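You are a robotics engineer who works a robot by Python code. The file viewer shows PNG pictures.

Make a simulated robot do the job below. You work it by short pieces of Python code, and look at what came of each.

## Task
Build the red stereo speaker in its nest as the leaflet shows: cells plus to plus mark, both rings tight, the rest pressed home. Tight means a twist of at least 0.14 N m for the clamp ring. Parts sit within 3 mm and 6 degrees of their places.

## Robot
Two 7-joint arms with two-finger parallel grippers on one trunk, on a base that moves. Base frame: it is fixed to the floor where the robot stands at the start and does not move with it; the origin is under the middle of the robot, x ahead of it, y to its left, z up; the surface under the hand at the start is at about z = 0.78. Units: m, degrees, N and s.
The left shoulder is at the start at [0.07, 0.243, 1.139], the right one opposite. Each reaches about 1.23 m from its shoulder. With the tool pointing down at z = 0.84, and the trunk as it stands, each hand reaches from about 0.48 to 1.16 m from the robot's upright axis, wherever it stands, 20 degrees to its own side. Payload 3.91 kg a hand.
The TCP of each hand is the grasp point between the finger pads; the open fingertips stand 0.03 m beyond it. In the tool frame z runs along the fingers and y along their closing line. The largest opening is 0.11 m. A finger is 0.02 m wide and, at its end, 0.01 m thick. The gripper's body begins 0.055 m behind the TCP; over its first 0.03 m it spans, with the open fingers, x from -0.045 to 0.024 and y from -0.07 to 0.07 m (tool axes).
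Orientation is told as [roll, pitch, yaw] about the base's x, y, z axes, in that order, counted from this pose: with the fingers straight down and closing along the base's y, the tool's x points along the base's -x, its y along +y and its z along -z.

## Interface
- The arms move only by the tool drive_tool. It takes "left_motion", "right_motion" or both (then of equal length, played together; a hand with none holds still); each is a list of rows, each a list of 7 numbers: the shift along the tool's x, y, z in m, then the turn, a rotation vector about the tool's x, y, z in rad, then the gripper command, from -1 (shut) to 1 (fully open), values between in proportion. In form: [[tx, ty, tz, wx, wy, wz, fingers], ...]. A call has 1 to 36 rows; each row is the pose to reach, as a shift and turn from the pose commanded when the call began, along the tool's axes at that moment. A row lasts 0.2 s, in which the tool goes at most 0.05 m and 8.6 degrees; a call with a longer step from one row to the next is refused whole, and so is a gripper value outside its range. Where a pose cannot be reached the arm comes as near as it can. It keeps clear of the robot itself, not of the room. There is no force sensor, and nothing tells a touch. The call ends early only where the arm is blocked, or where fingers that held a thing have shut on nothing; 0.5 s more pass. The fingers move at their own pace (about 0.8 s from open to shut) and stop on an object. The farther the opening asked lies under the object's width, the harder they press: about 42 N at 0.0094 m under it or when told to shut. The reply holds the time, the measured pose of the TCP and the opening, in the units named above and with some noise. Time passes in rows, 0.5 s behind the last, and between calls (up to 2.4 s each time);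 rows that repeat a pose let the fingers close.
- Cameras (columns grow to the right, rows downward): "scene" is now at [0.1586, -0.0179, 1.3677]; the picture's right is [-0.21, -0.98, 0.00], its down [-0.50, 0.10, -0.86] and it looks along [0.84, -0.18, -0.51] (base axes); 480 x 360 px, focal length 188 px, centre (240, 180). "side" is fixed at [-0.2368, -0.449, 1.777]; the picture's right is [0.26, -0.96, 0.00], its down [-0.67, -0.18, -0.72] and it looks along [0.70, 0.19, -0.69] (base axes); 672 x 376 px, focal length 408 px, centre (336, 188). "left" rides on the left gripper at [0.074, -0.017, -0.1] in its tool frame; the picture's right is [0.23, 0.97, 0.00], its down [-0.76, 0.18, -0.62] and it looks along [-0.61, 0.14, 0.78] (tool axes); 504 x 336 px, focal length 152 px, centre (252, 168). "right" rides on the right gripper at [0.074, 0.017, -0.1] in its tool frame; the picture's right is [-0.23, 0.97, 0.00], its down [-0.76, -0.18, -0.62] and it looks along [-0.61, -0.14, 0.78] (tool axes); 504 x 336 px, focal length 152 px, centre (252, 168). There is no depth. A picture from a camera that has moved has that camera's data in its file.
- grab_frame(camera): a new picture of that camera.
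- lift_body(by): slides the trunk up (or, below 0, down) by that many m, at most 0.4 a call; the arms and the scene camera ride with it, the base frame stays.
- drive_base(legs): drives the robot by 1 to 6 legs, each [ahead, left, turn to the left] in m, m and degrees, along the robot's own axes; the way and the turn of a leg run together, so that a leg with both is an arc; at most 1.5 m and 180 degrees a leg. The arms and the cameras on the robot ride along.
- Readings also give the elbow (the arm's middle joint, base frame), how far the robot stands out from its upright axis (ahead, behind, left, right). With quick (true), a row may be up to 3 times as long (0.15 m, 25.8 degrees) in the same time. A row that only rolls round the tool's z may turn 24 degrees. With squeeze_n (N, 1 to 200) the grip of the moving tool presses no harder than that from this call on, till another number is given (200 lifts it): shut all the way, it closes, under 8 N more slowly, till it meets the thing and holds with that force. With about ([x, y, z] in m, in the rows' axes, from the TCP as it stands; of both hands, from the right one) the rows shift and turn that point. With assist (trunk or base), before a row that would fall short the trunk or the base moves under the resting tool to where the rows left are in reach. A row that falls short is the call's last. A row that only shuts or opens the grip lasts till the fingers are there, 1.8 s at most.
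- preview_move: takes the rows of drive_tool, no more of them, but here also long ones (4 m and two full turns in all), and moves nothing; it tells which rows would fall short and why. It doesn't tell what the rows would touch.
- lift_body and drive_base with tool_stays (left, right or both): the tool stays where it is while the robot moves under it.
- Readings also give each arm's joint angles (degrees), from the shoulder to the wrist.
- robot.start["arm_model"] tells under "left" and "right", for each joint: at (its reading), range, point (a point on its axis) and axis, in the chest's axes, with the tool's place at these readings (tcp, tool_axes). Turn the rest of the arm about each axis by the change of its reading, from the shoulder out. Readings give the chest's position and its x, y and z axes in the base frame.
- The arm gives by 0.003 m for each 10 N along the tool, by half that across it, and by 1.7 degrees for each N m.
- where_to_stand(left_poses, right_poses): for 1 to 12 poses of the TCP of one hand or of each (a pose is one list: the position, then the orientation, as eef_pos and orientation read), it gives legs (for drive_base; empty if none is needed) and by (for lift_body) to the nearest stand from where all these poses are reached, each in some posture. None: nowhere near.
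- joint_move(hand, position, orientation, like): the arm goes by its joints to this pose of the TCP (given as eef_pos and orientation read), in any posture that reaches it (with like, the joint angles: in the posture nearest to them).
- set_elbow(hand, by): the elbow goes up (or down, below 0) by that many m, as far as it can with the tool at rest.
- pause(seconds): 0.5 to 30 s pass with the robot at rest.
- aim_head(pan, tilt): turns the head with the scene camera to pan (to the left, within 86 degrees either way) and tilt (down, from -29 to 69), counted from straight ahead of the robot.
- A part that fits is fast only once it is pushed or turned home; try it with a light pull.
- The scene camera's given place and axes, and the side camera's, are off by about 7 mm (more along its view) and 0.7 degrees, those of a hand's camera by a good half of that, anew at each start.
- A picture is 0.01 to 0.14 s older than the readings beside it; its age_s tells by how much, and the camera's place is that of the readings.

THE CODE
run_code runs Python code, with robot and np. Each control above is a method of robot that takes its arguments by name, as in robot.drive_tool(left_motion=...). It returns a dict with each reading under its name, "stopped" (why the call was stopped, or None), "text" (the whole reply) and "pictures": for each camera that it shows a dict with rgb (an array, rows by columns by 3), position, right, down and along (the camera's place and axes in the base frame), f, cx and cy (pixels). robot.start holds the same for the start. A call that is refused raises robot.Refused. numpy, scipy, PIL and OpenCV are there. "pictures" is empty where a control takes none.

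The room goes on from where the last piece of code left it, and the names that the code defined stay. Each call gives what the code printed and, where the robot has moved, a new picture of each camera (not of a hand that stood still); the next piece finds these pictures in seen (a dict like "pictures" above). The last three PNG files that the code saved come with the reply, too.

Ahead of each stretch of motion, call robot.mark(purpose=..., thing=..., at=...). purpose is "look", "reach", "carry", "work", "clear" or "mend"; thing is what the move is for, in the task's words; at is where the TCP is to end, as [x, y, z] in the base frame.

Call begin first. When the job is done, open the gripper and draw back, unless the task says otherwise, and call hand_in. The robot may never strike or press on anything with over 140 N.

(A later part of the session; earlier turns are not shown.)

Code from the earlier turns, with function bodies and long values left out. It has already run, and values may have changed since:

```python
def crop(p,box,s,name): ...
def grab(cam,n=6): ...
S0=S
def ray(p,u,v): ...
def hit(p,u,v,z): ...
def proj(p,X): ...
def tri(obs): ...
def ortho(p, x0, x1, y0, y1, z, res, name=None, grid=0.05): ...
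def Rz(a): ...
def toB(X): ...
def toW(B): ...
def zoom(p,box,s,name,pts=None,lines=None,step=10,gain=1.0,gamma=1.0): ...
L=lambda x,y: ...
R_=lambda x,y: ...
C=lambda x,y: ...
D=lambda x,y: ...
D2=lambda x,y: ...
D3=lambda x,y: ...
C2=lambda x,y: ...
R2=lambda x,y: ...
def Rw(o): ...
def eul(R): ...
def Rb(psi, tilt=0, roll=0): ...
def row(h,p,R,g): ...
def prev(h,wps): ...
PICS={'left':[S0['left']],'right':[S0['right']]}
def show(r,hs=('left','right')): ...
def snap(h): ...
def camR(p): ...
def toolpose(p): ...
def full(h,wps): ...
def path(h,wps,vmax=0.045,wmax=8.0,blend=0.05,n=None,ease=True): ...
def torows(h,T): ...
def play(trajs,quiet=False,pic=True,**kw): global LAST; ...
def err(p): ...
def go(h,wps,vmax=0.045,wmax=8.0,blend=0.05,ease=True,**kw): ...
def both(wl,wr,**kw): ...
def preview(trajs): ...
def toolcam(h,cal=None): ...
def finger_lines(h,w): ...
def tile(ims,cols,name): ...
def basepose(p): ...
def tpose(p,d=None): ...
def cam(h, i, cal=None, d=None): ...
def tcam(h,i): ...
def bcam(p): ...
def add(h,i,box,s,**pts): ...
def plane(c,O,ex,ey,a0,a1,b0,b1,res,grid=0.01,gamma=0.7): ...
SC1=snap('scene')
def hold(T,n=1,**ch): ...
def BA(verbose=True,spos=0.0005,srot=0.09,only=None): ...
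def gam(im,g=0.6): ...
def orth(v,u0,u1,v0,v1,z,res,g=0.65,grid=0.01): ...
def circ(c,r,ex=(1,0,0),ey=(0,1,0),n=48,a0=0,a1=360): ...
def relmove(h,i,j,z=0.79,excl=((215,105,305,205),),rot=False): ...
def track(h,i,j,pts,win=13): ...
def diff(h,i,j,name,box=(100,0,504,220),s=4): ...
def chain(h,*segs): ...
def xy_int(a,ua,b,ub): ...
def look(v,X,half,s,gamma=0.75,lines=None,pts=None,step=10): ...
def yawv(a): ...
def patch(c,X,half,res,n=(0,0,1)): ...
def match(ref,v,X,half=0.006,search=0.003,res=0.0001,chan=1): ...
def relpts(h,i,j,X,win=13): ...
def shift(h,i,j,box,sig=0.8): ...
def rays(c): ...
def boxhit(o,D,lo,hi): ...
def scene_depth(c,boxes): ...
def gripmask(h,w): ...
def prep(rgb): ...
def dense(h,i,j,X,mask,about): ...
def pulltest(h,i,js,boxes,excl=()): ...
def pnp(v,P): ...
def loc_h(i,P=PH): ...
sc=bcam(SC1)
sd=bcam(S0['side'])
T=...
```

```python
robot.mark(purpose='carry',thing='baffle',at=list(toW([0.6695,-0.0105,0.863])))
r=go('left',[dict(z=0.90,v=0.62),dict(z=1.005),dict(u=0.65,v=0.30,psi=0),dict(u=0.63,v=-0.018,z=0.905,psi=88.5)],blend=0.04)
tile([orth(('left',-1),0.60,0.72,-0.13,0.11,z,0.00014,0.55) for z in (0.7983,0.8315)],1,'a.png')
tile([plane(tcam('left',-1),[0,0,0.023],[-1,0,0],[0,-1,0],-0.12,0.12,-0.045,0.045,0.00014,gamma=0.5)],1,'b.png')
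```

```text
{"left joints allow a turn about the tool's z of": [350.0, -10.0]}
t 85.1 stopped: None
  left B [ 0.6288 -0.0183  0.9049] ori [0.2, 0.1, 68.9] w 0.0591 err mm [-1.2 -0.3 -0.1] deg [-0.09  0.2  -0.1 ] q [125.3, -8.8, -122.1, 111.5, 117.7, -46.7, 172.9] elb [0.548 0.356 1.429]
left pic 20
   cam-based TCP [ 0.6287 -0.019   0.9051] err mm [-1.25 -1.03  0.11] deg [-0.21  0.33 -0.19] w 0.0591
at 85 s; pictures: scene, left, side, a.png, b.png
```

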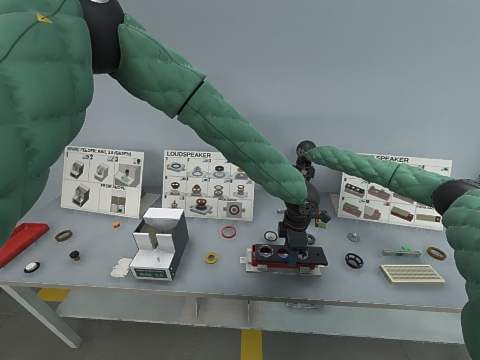

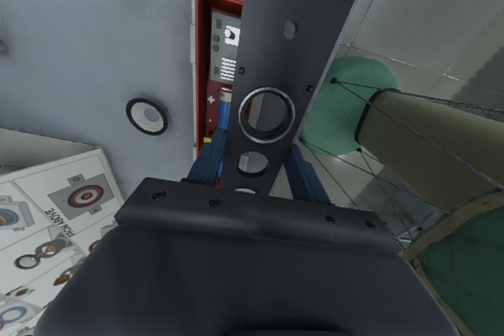

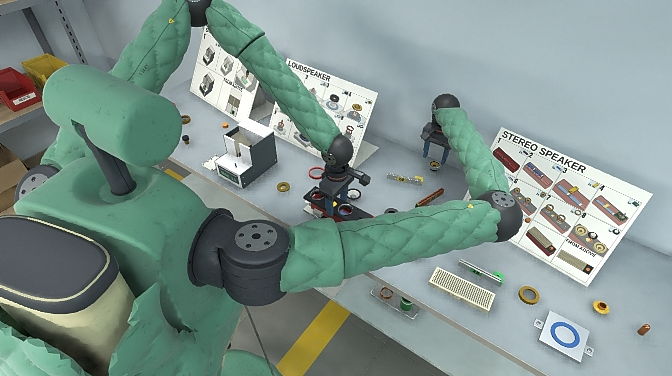

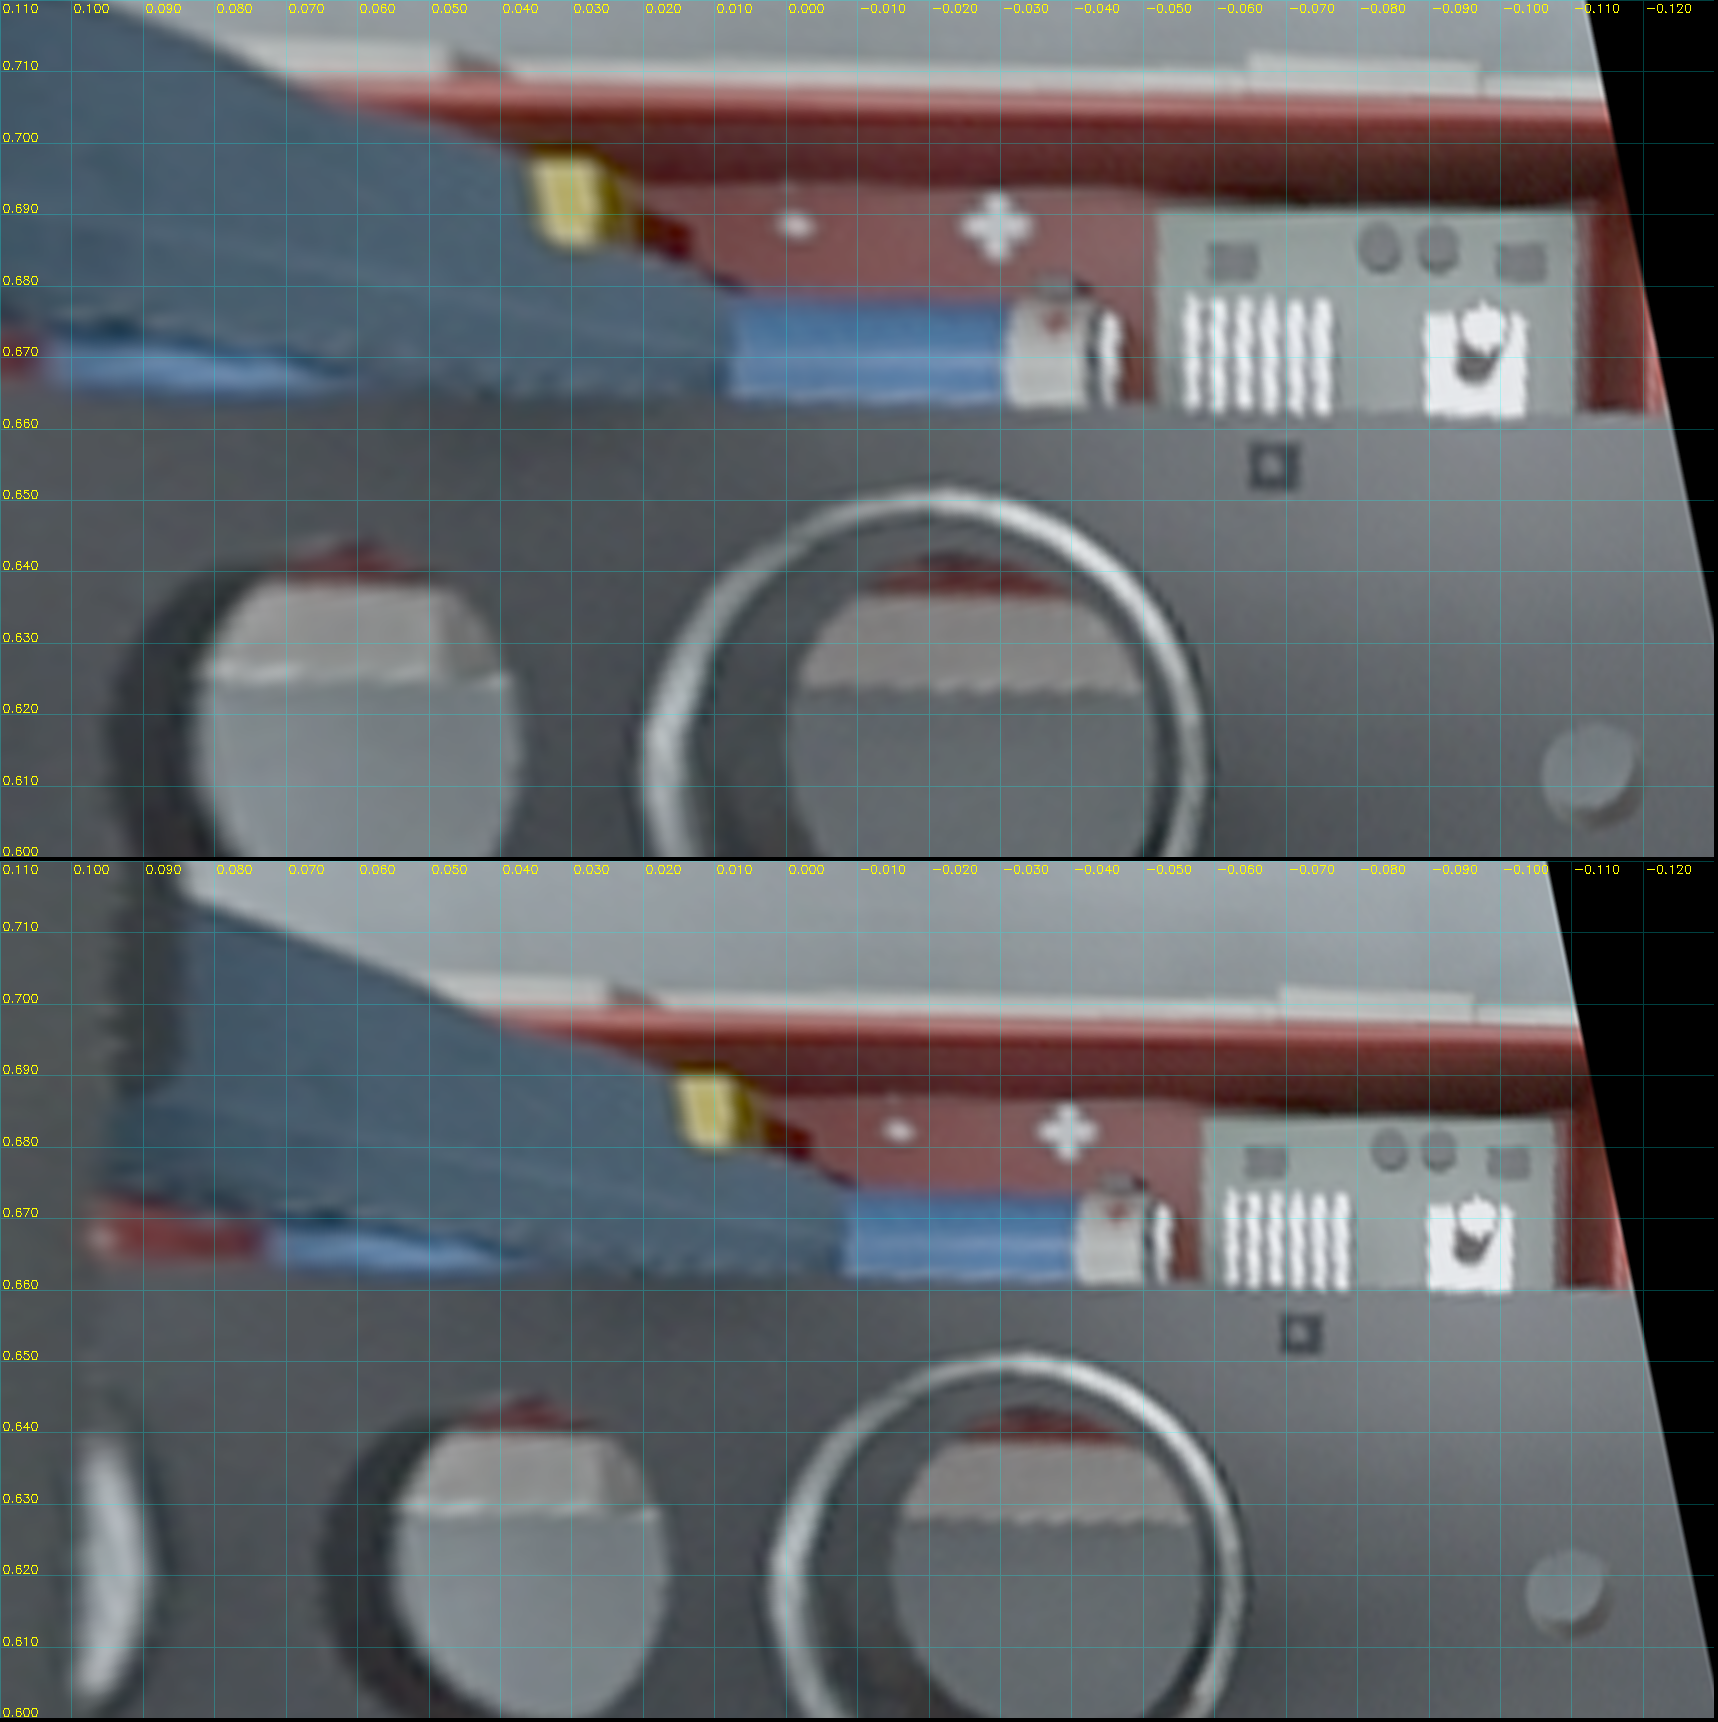

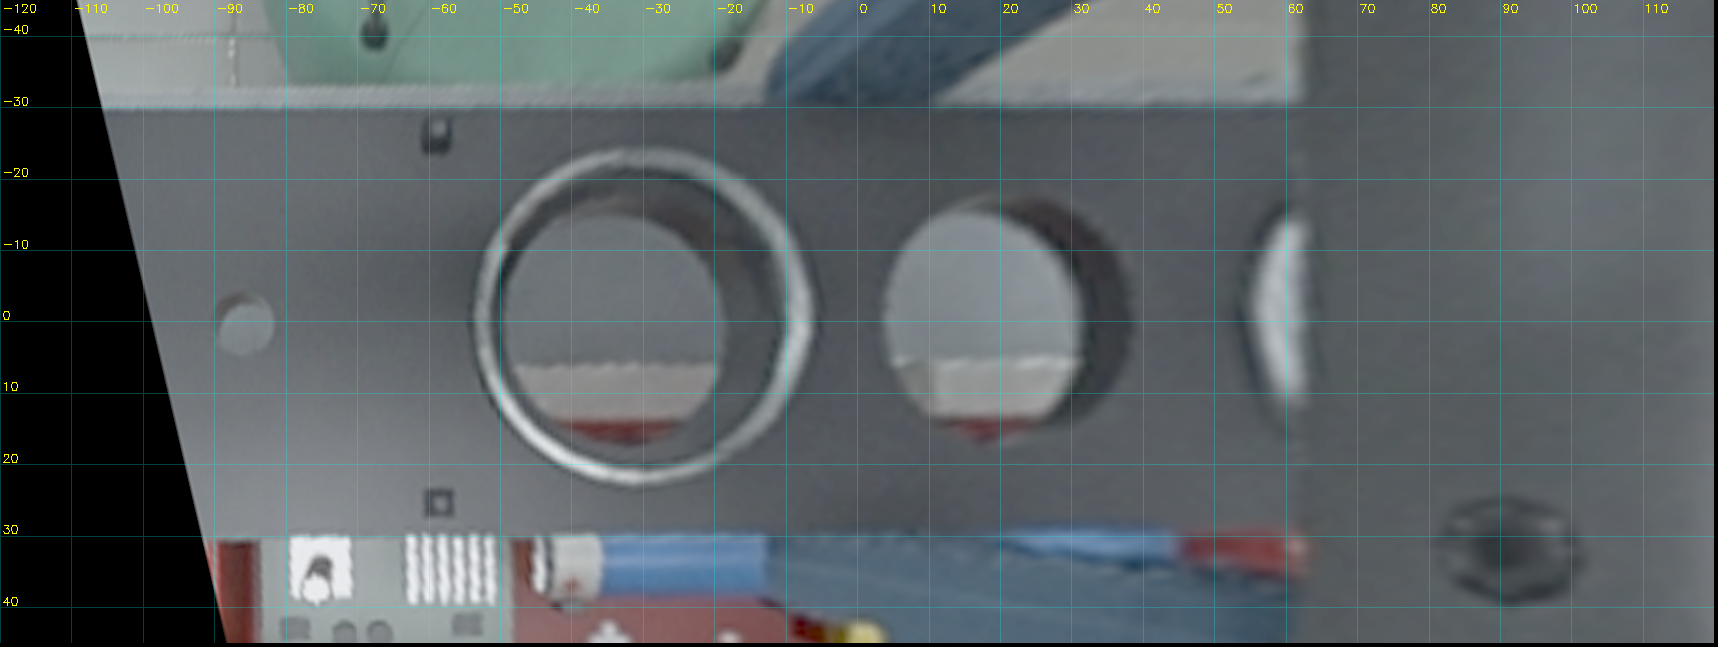

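```python
r=go('left',[dict(du=0.0405,dv=0.0082,z=0.898,psi=88.7),dict(z=0.891)],vmax=0.025,blend=0.005)
tile([plane(tcam('left',-1),[0,0,0.032],[-1,0,0],[0,-1,0],-0.12,0.12,-0.05,0.05,0.00014,gamma=0.5),orth(('left',-1),0.61,0.73,-0.13,0.11,0.8315,0.00014,0.55)],1,'a.png')
x,R=tpose(PICS['left'][-1]); zs=x[2]-0.852
tile([look(tcam('left',-1),[0.086,0,0.028],18,22,0.7,lines=[circ([0.0858,-0.0005,zs],0.003),circ([0.0858,-0.0005,0.023],0.0043)])],1,'b.png')
```

```text
{"left joints allow a turn about the tool's z of": [340.0, -10.0]}
t 87.0 stopped: None
  left B [ 0.6693 -0.0091  0.8899] ori [-0.1, 0.1, 69.4] w 0.0591 err mm [-1.2  0.7 -1.1] deg [-0.1 -0.1  0.2] q [122.5, -8.1, -123.6, 107.3, 117.0, -48.0, 169.6] elb [0.559 0.366 1.407]
left pic 21
   cam-based TCP [ 0.6717 -0.0092  0.8896] err mm [ 1.2   0.56 -1.38] deg [-0.21 -0.03  0.09] w 0.0591
cam (271, 12, 307, 48) 22
at 87 s; pictures: scene, left, side, a.png, b.png
```

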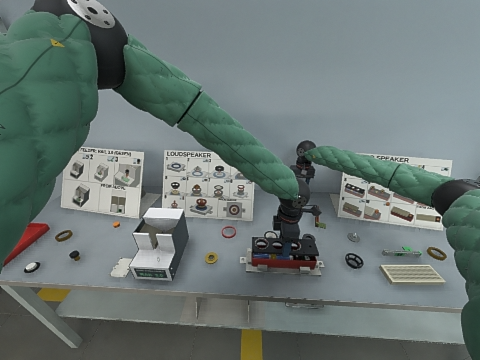

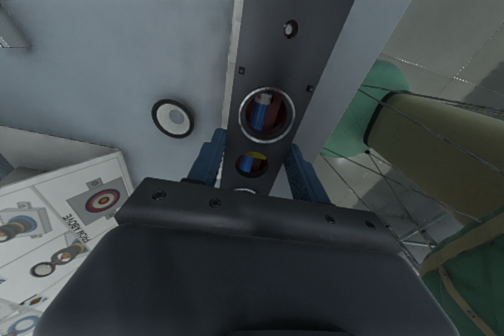

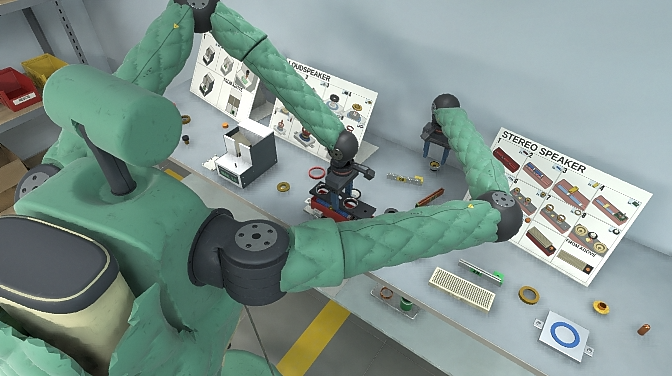

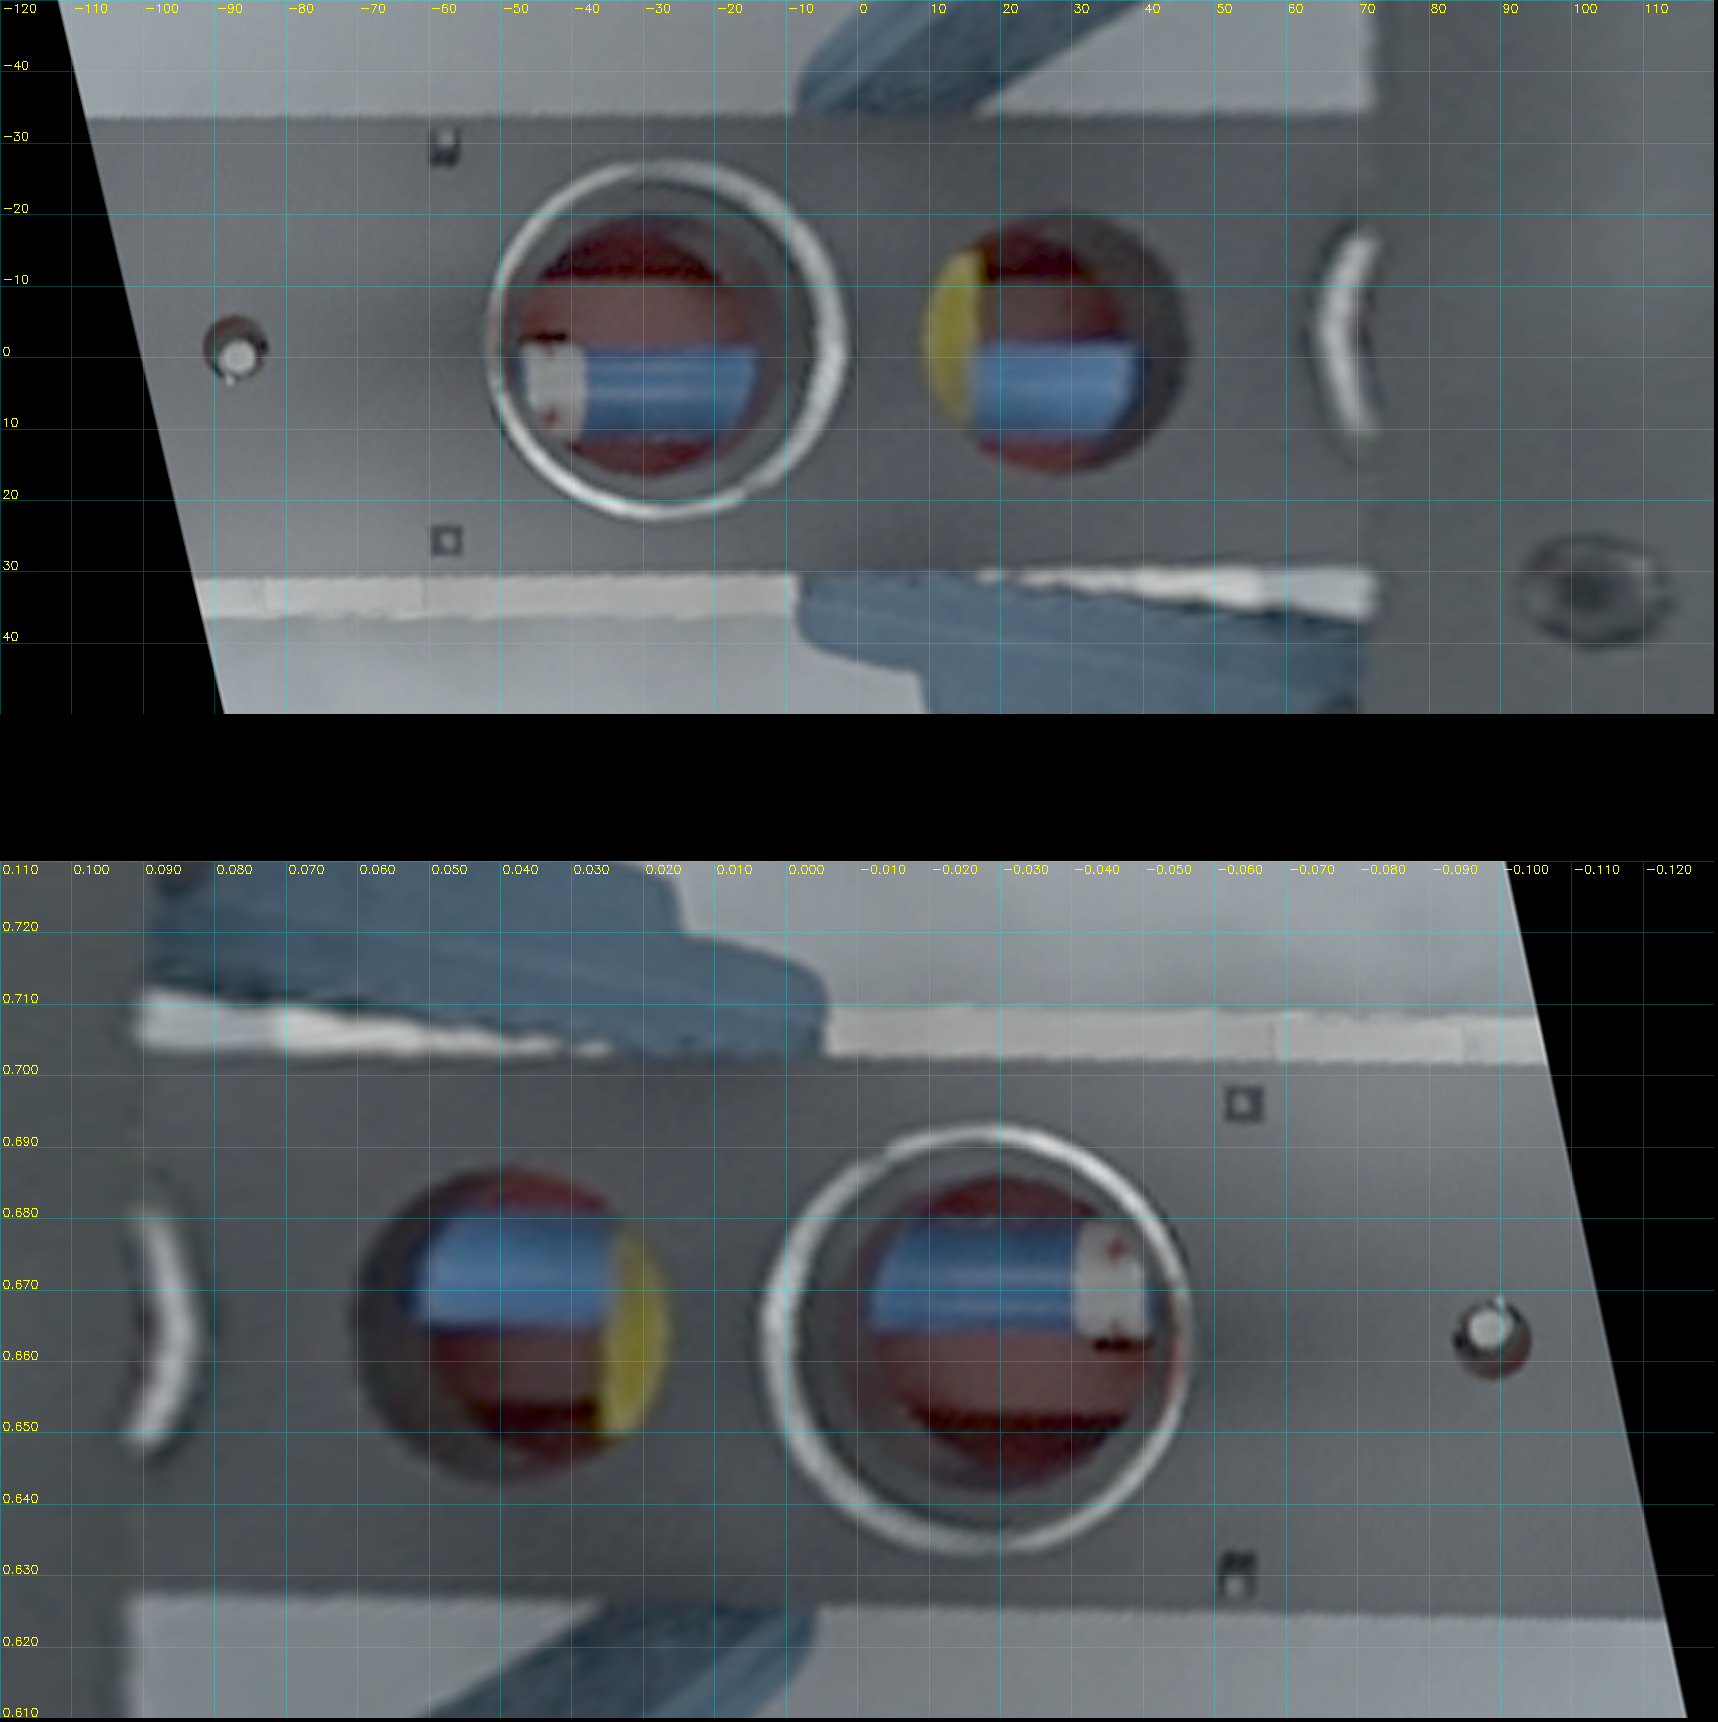

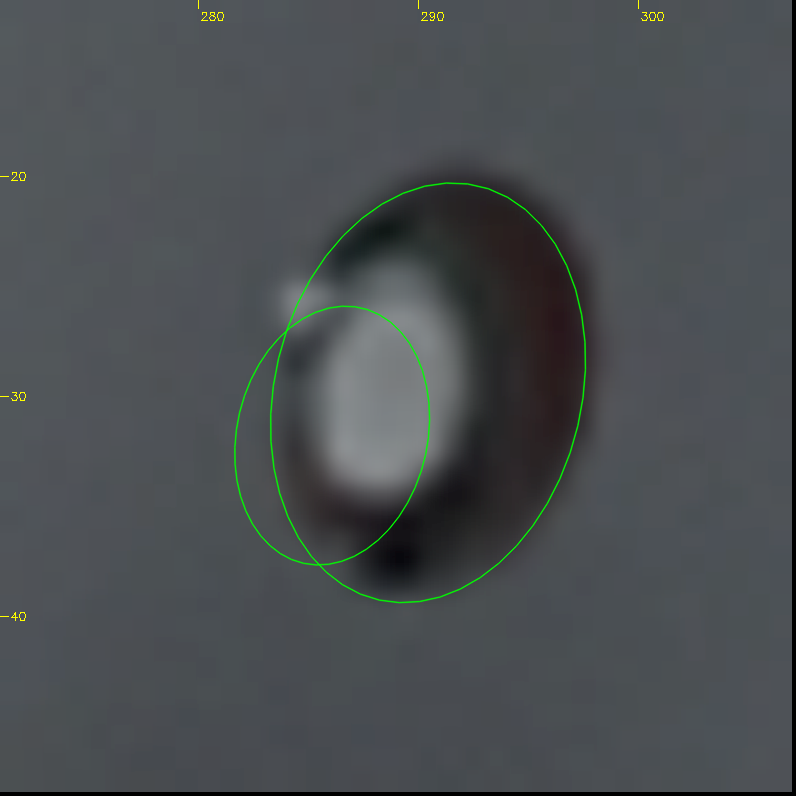

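```python
r=go('left',[dict(du=-0.0011,dv=-0.0010,z=0.8905),dict(z=0.870)],vmax=0.006,blend=0.001)
tile([plane(tcam('left',-1),[0,0,0.023],[-1,0,0],[0,-1,0],-0.12,0.12,-0.05,0.05,0.00014,gamma=0.5),orth(('left',-1),0.61,0.73,-0.13,0.11,0.805,0.00014,0.55)],1,'a.png')
x,R=tpose(PICS['left'][-1]); zs=x[2]-0.8545; print(x)
tile([look(tcam('left',-1),[0.086,0,0.022],18,22,0.7,lines=[circ([0.0858,-0.0005,zs],0.003),circ([0.0858,-0.0005,0.023],0.0043)])],1,'b.png')
```

```text
{"left joints allow a turn about the tool's z of": [340.0, -10.0]}
t 88.6 stopped: None
  left B [ 0.6692 -0.0116  0.8684] ori [-0.1, 0.0, 69.4] w 0.0591 err mm [-0.2 -0.8 -1.6] deg [-0.  -0.1  0.2] q [121.8, -9.5, -125.3, 107.1, 116.3, -46.1, 170.3] elb [0.565 0.357 1.4  ]
left pic 22
   cam-based TCP [ 0.67   -0.0077  0.8692] err mm [ 0.56  3.12 -0.76] deg [-0.12 -0.03  0.15] w 0.0591
[ 0.6696 -0.0096  0.8689]
cam (273, 11, 309, 47) 22
at 89 s; pictures: scene, left, side, a.png, b.png
```

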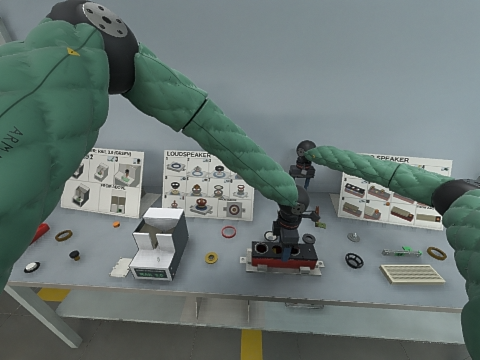

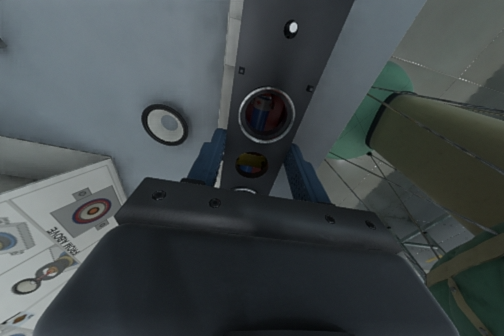

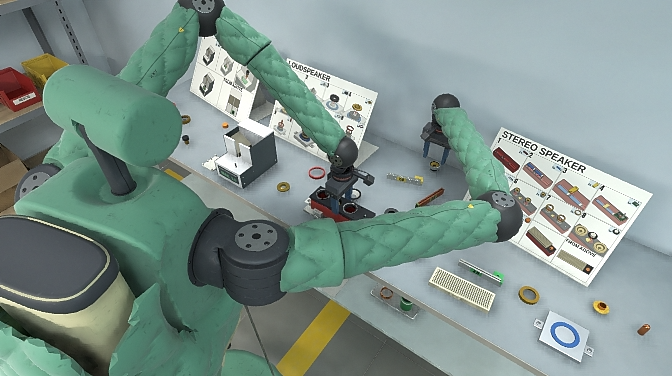

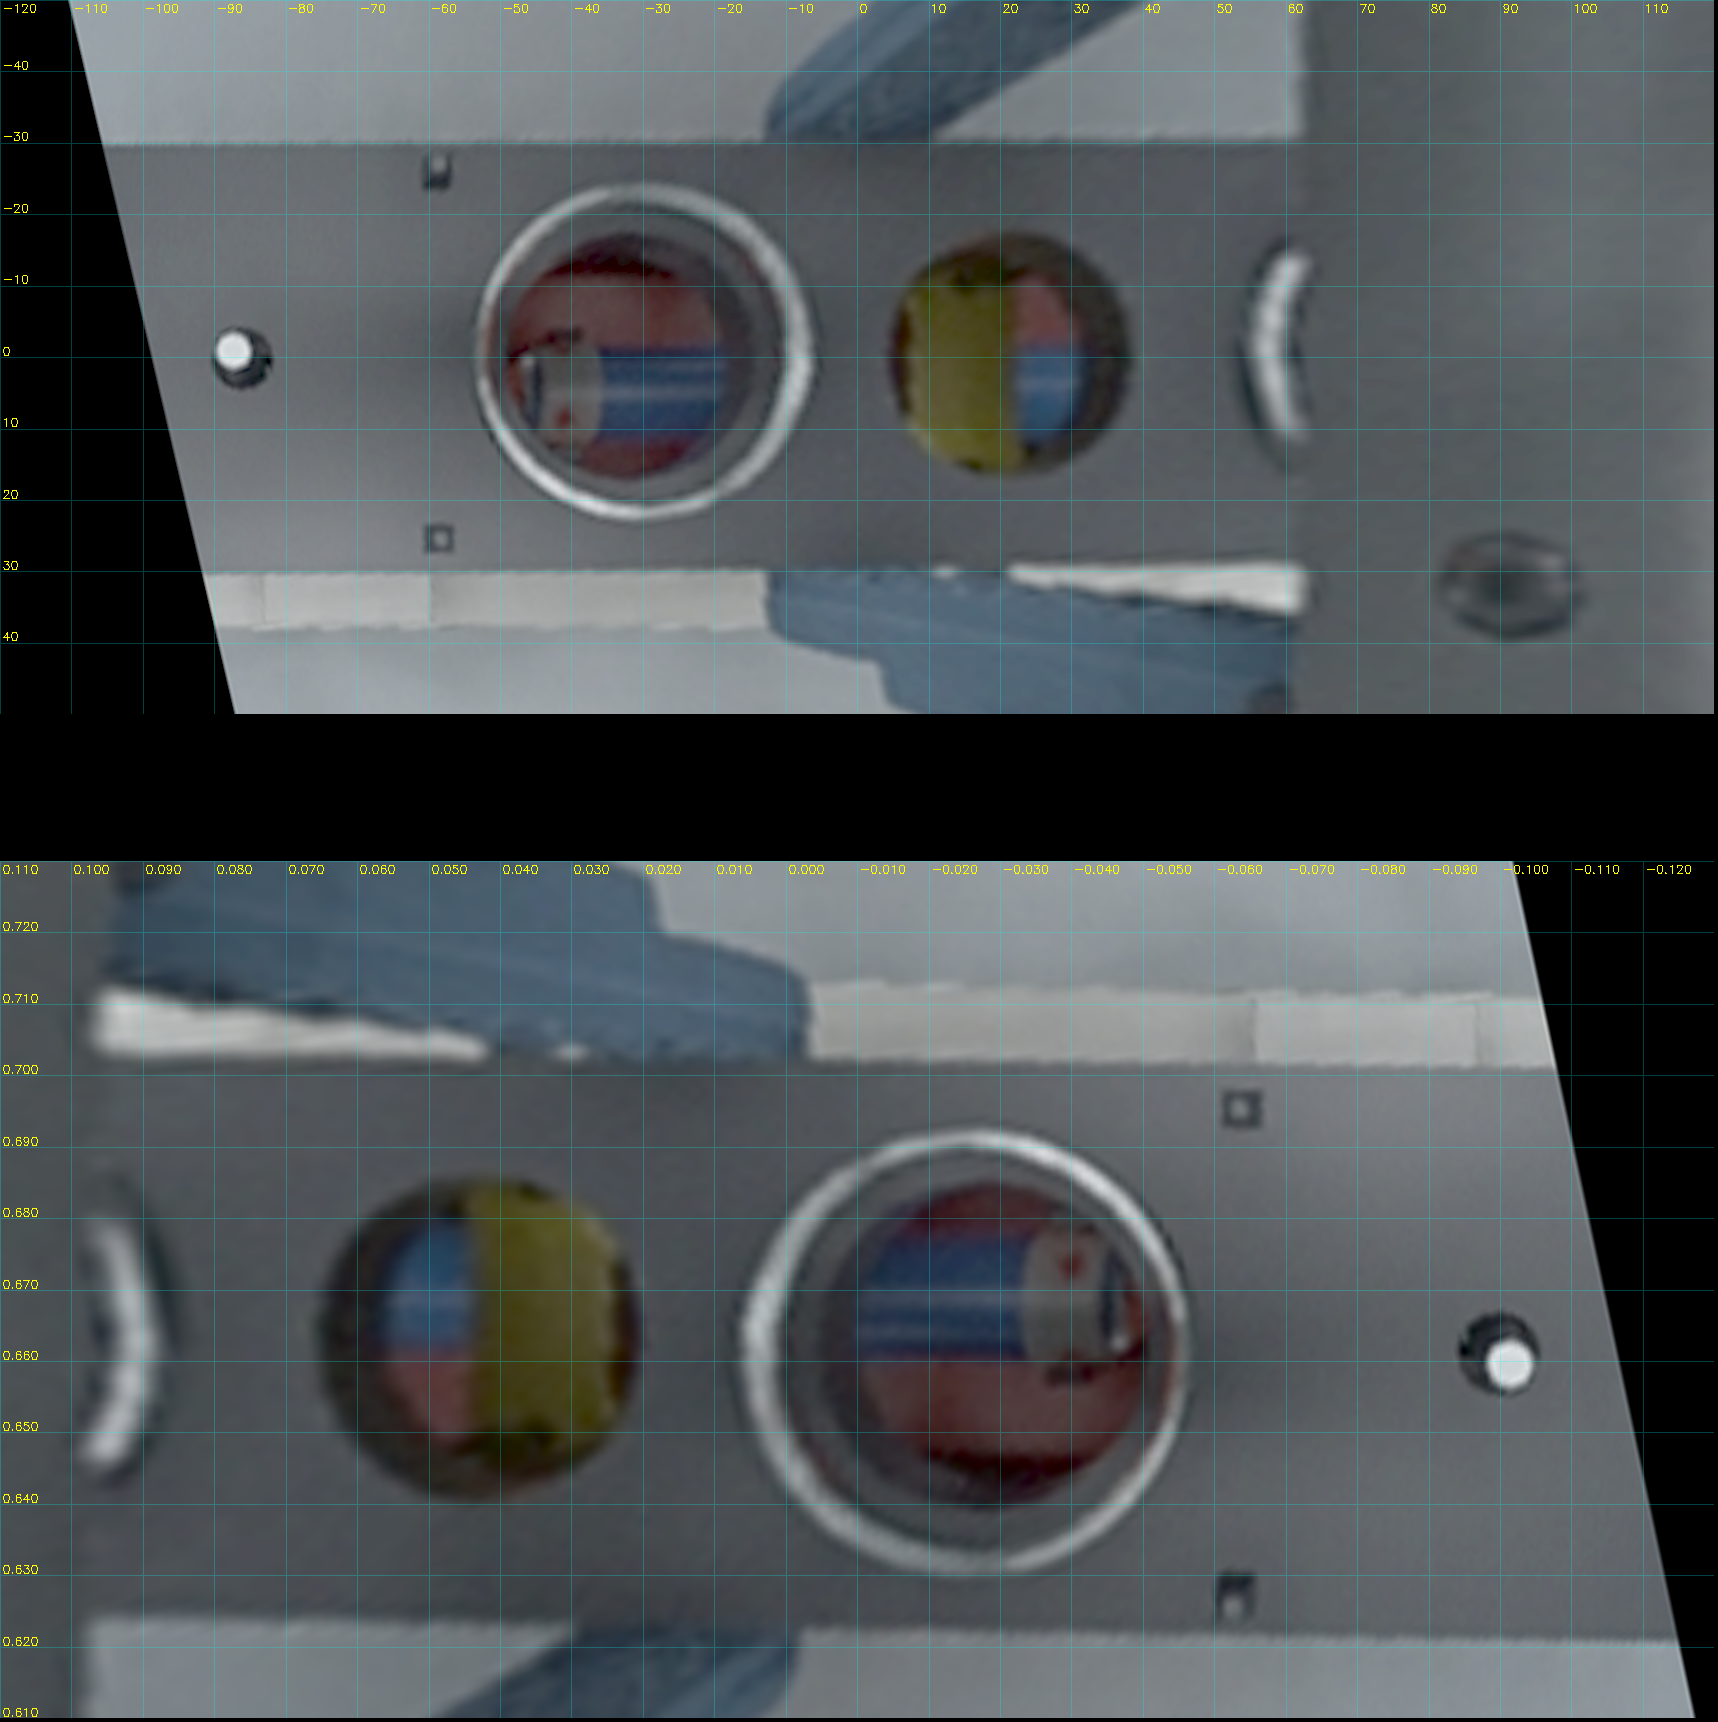

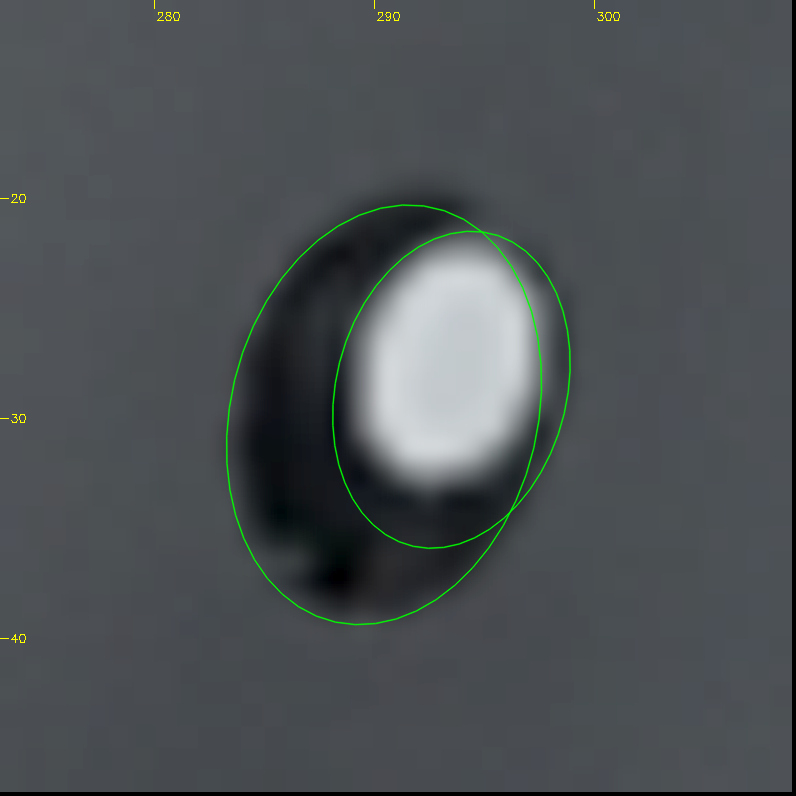

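```python
robot.mark(purpose='work',thing='baffle',at=list(toW([0.6695,-0.0105,0.8635])))
r=go('left',[dict(dv=-0.0002,psi=88.6,z=0.869),dict(z=0.8535)],vmax=0.004,blend=0.0005,ease=False); PICS['left'][-1]['contact']=True
tile([plane(tcam('left',i),[0,0,0.023],[-1,0,0],[0,-1,0],-0.12,0.12,-0.05,0.05,0.00014,gamma=0.5) for i in (-2,-1)],1,'a.png')
sc=bcam(snap('scene'));sd=bcam(snap('side'))
tile([look(sc,[0.669,-0.01,0.83],45,9,0.7),look(sd,[0.669,-0.01,0.83],45,9,0.7)],2,'b.png')
```

```text
{"left joints allow a turn about the tool's z of": [340.0, -10.0]}
t 89.7 stopped: None
  left B [ 0.6687 -0.0094  0.8652] ori [0.0, 0.2, 69.3] w 0.0591 err mm [-0.7  1.6 11.7] deg [-0.2  0.   0.2] q [121.1, -9.7, -125.5, 106.7, 115.9, -46.1, 170.2] elb [0.566 0.355 1.392]
left pic 23
   cam-based TCP [ 0.6688 -0.01    0.865 ] err mm [-0.63  0.96 11.47] deg [-0.23 -0.1   0.22] w 0.0591
cam (238, 206, 328, 296) 9
cam (297, 164, 387, 254) 9
at 90 s; pictures: scene, left, side, a.png, b.png
```

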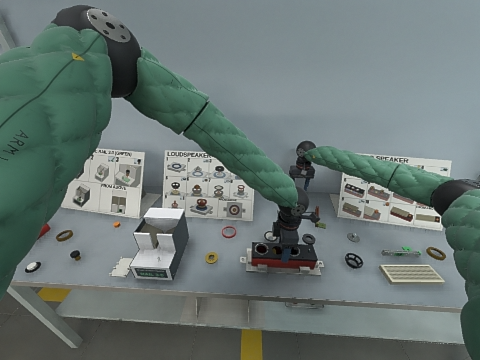

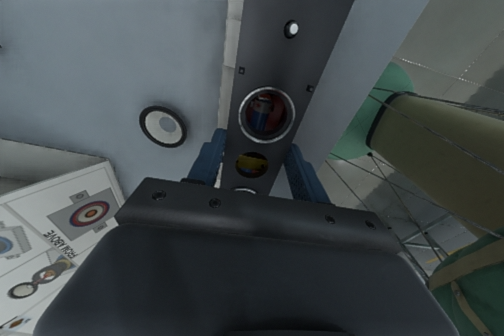

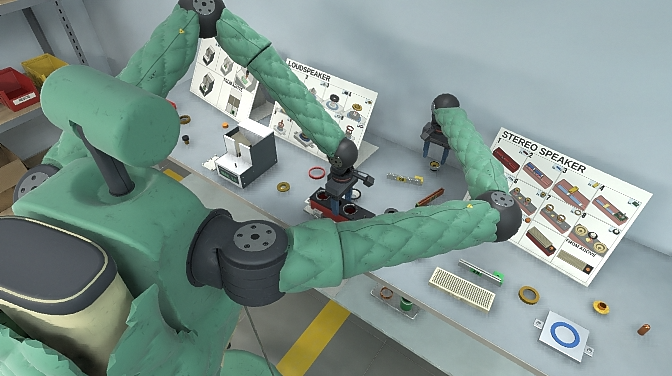

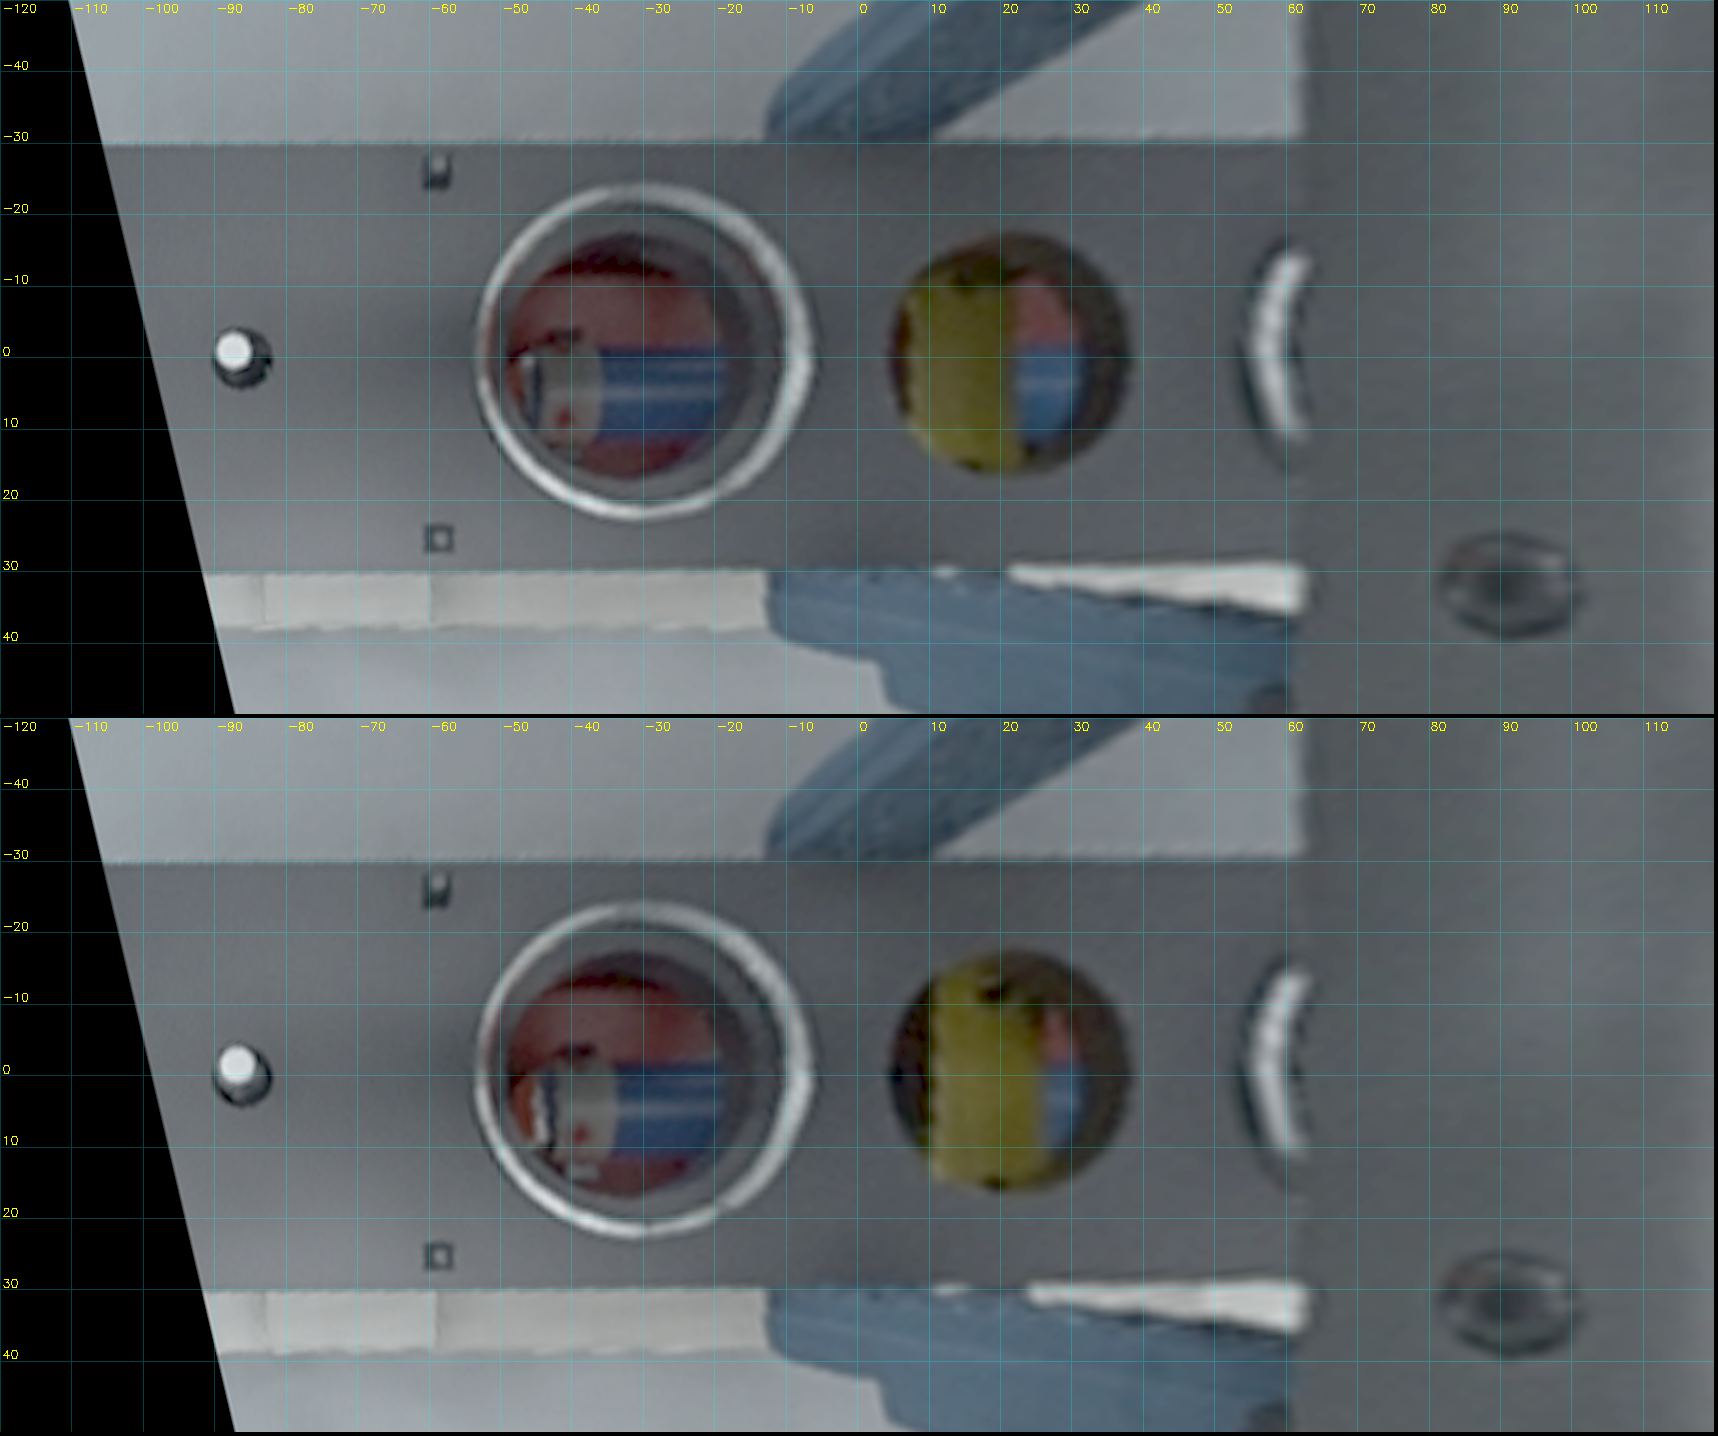

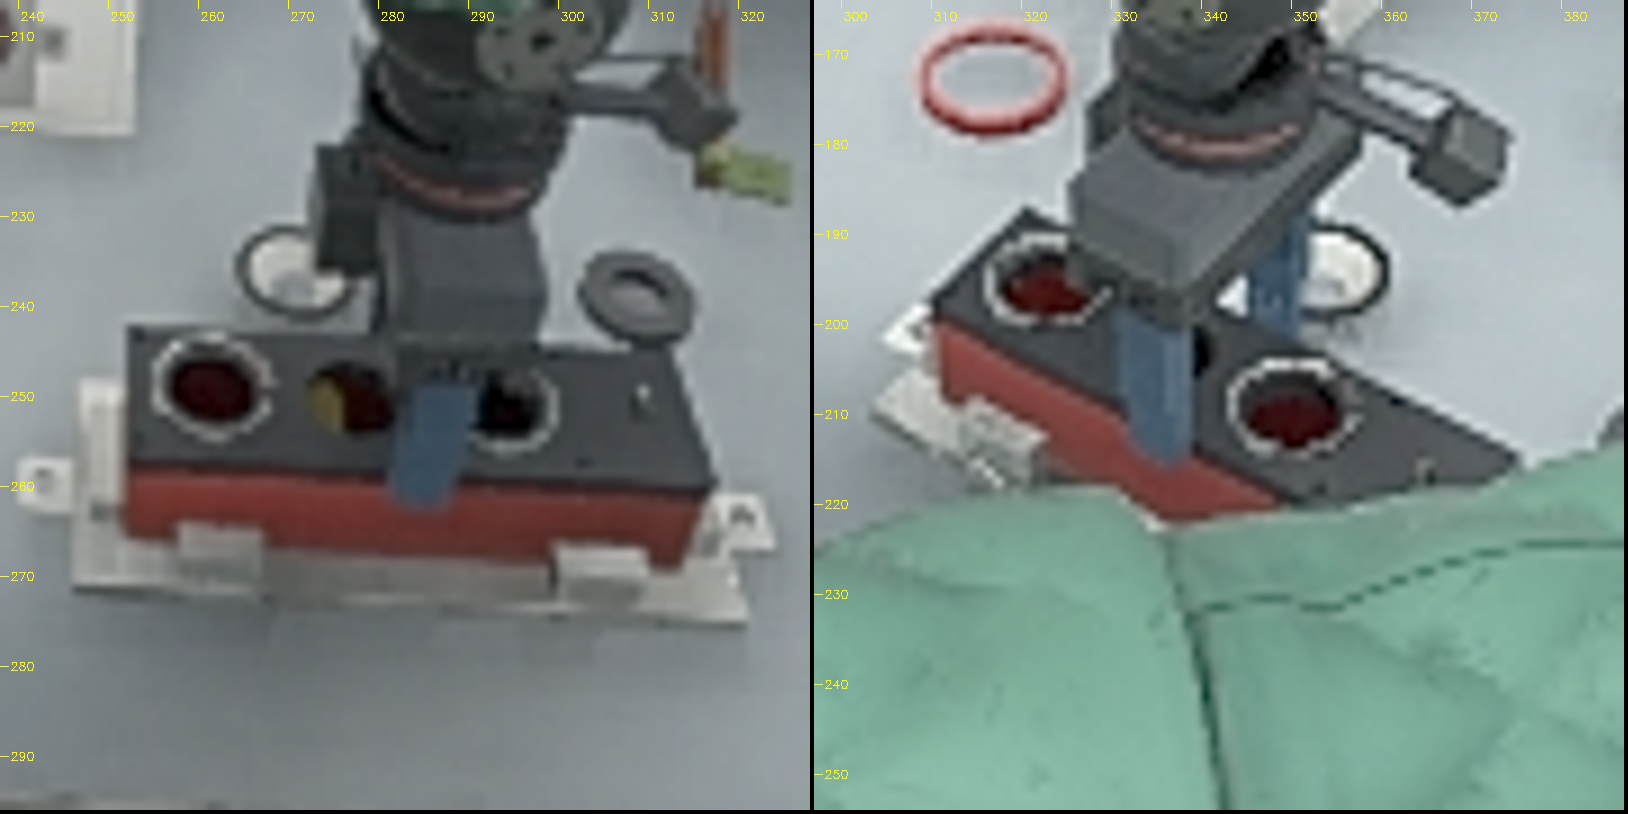

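```python
r=go('left',[dict(z=0.8680)],vmax=0.007,ease=False); PICS['left'][-1]['contact']=True
relmove('left',-2,-1,excl=((185,0,360,205),))
BL=dict(clip=(244,157,260,171),cellend=(254,96,274,112),shaft=(284,19,302,37),cone=(135,102,192,152),nestblk=(224,30,240,75))
print(' '.join(f"{k} {shift('left',-2,-1,b)}" for k,b in BL.items()))
print('22->23',' '.join(f"{k} {shift('left',23,22,b)}" for k,b in BL.items()))
diff('left',-2,-1,'a.png',box=(0,0,504,240),s=3.4);
```

```text
{"left joints allow a turn about the tool's z of": [340.0, -10.0]}
t 90.8 stopped: None
  left B [ 0.6682 -0.0102  0.8672] ori [0.0, 0.3, 69.3] w 0.0591 err mm [-1.2  0.8 -0.8] deg [-0.3   0.01  0.2 ] q [121.4, -9.3, -125.2, 107.2, 115.7, -46.0, 170.5] elb [0.567 0.359 1.397]
left pic 24
   cam-based TCP [ 0.6687 -0.0086  0.8665] err mm [-0.72  2.38 -1.52] deg [-0.41  0.03  0.14] w 0.0591
   seen move mm [0.06 0.18 1.47] n 29 med res 0.12
clip [ 0.15 -0.03] cellend [-0.23 -0.01] shaft [-0.06 -0.  ] cone [ 0.63 -0.6 ] nestblk [ 0.21 -0.27]
22->23 clip [ 0.3  -3.14] cellend [ 0.79 -2.24] shaft [-0.36 -1.19] cone [ 1.96 -1.84] nestblk [ 0.67 -0.91]
at 91 s; pictures: scene, side, a.png
```

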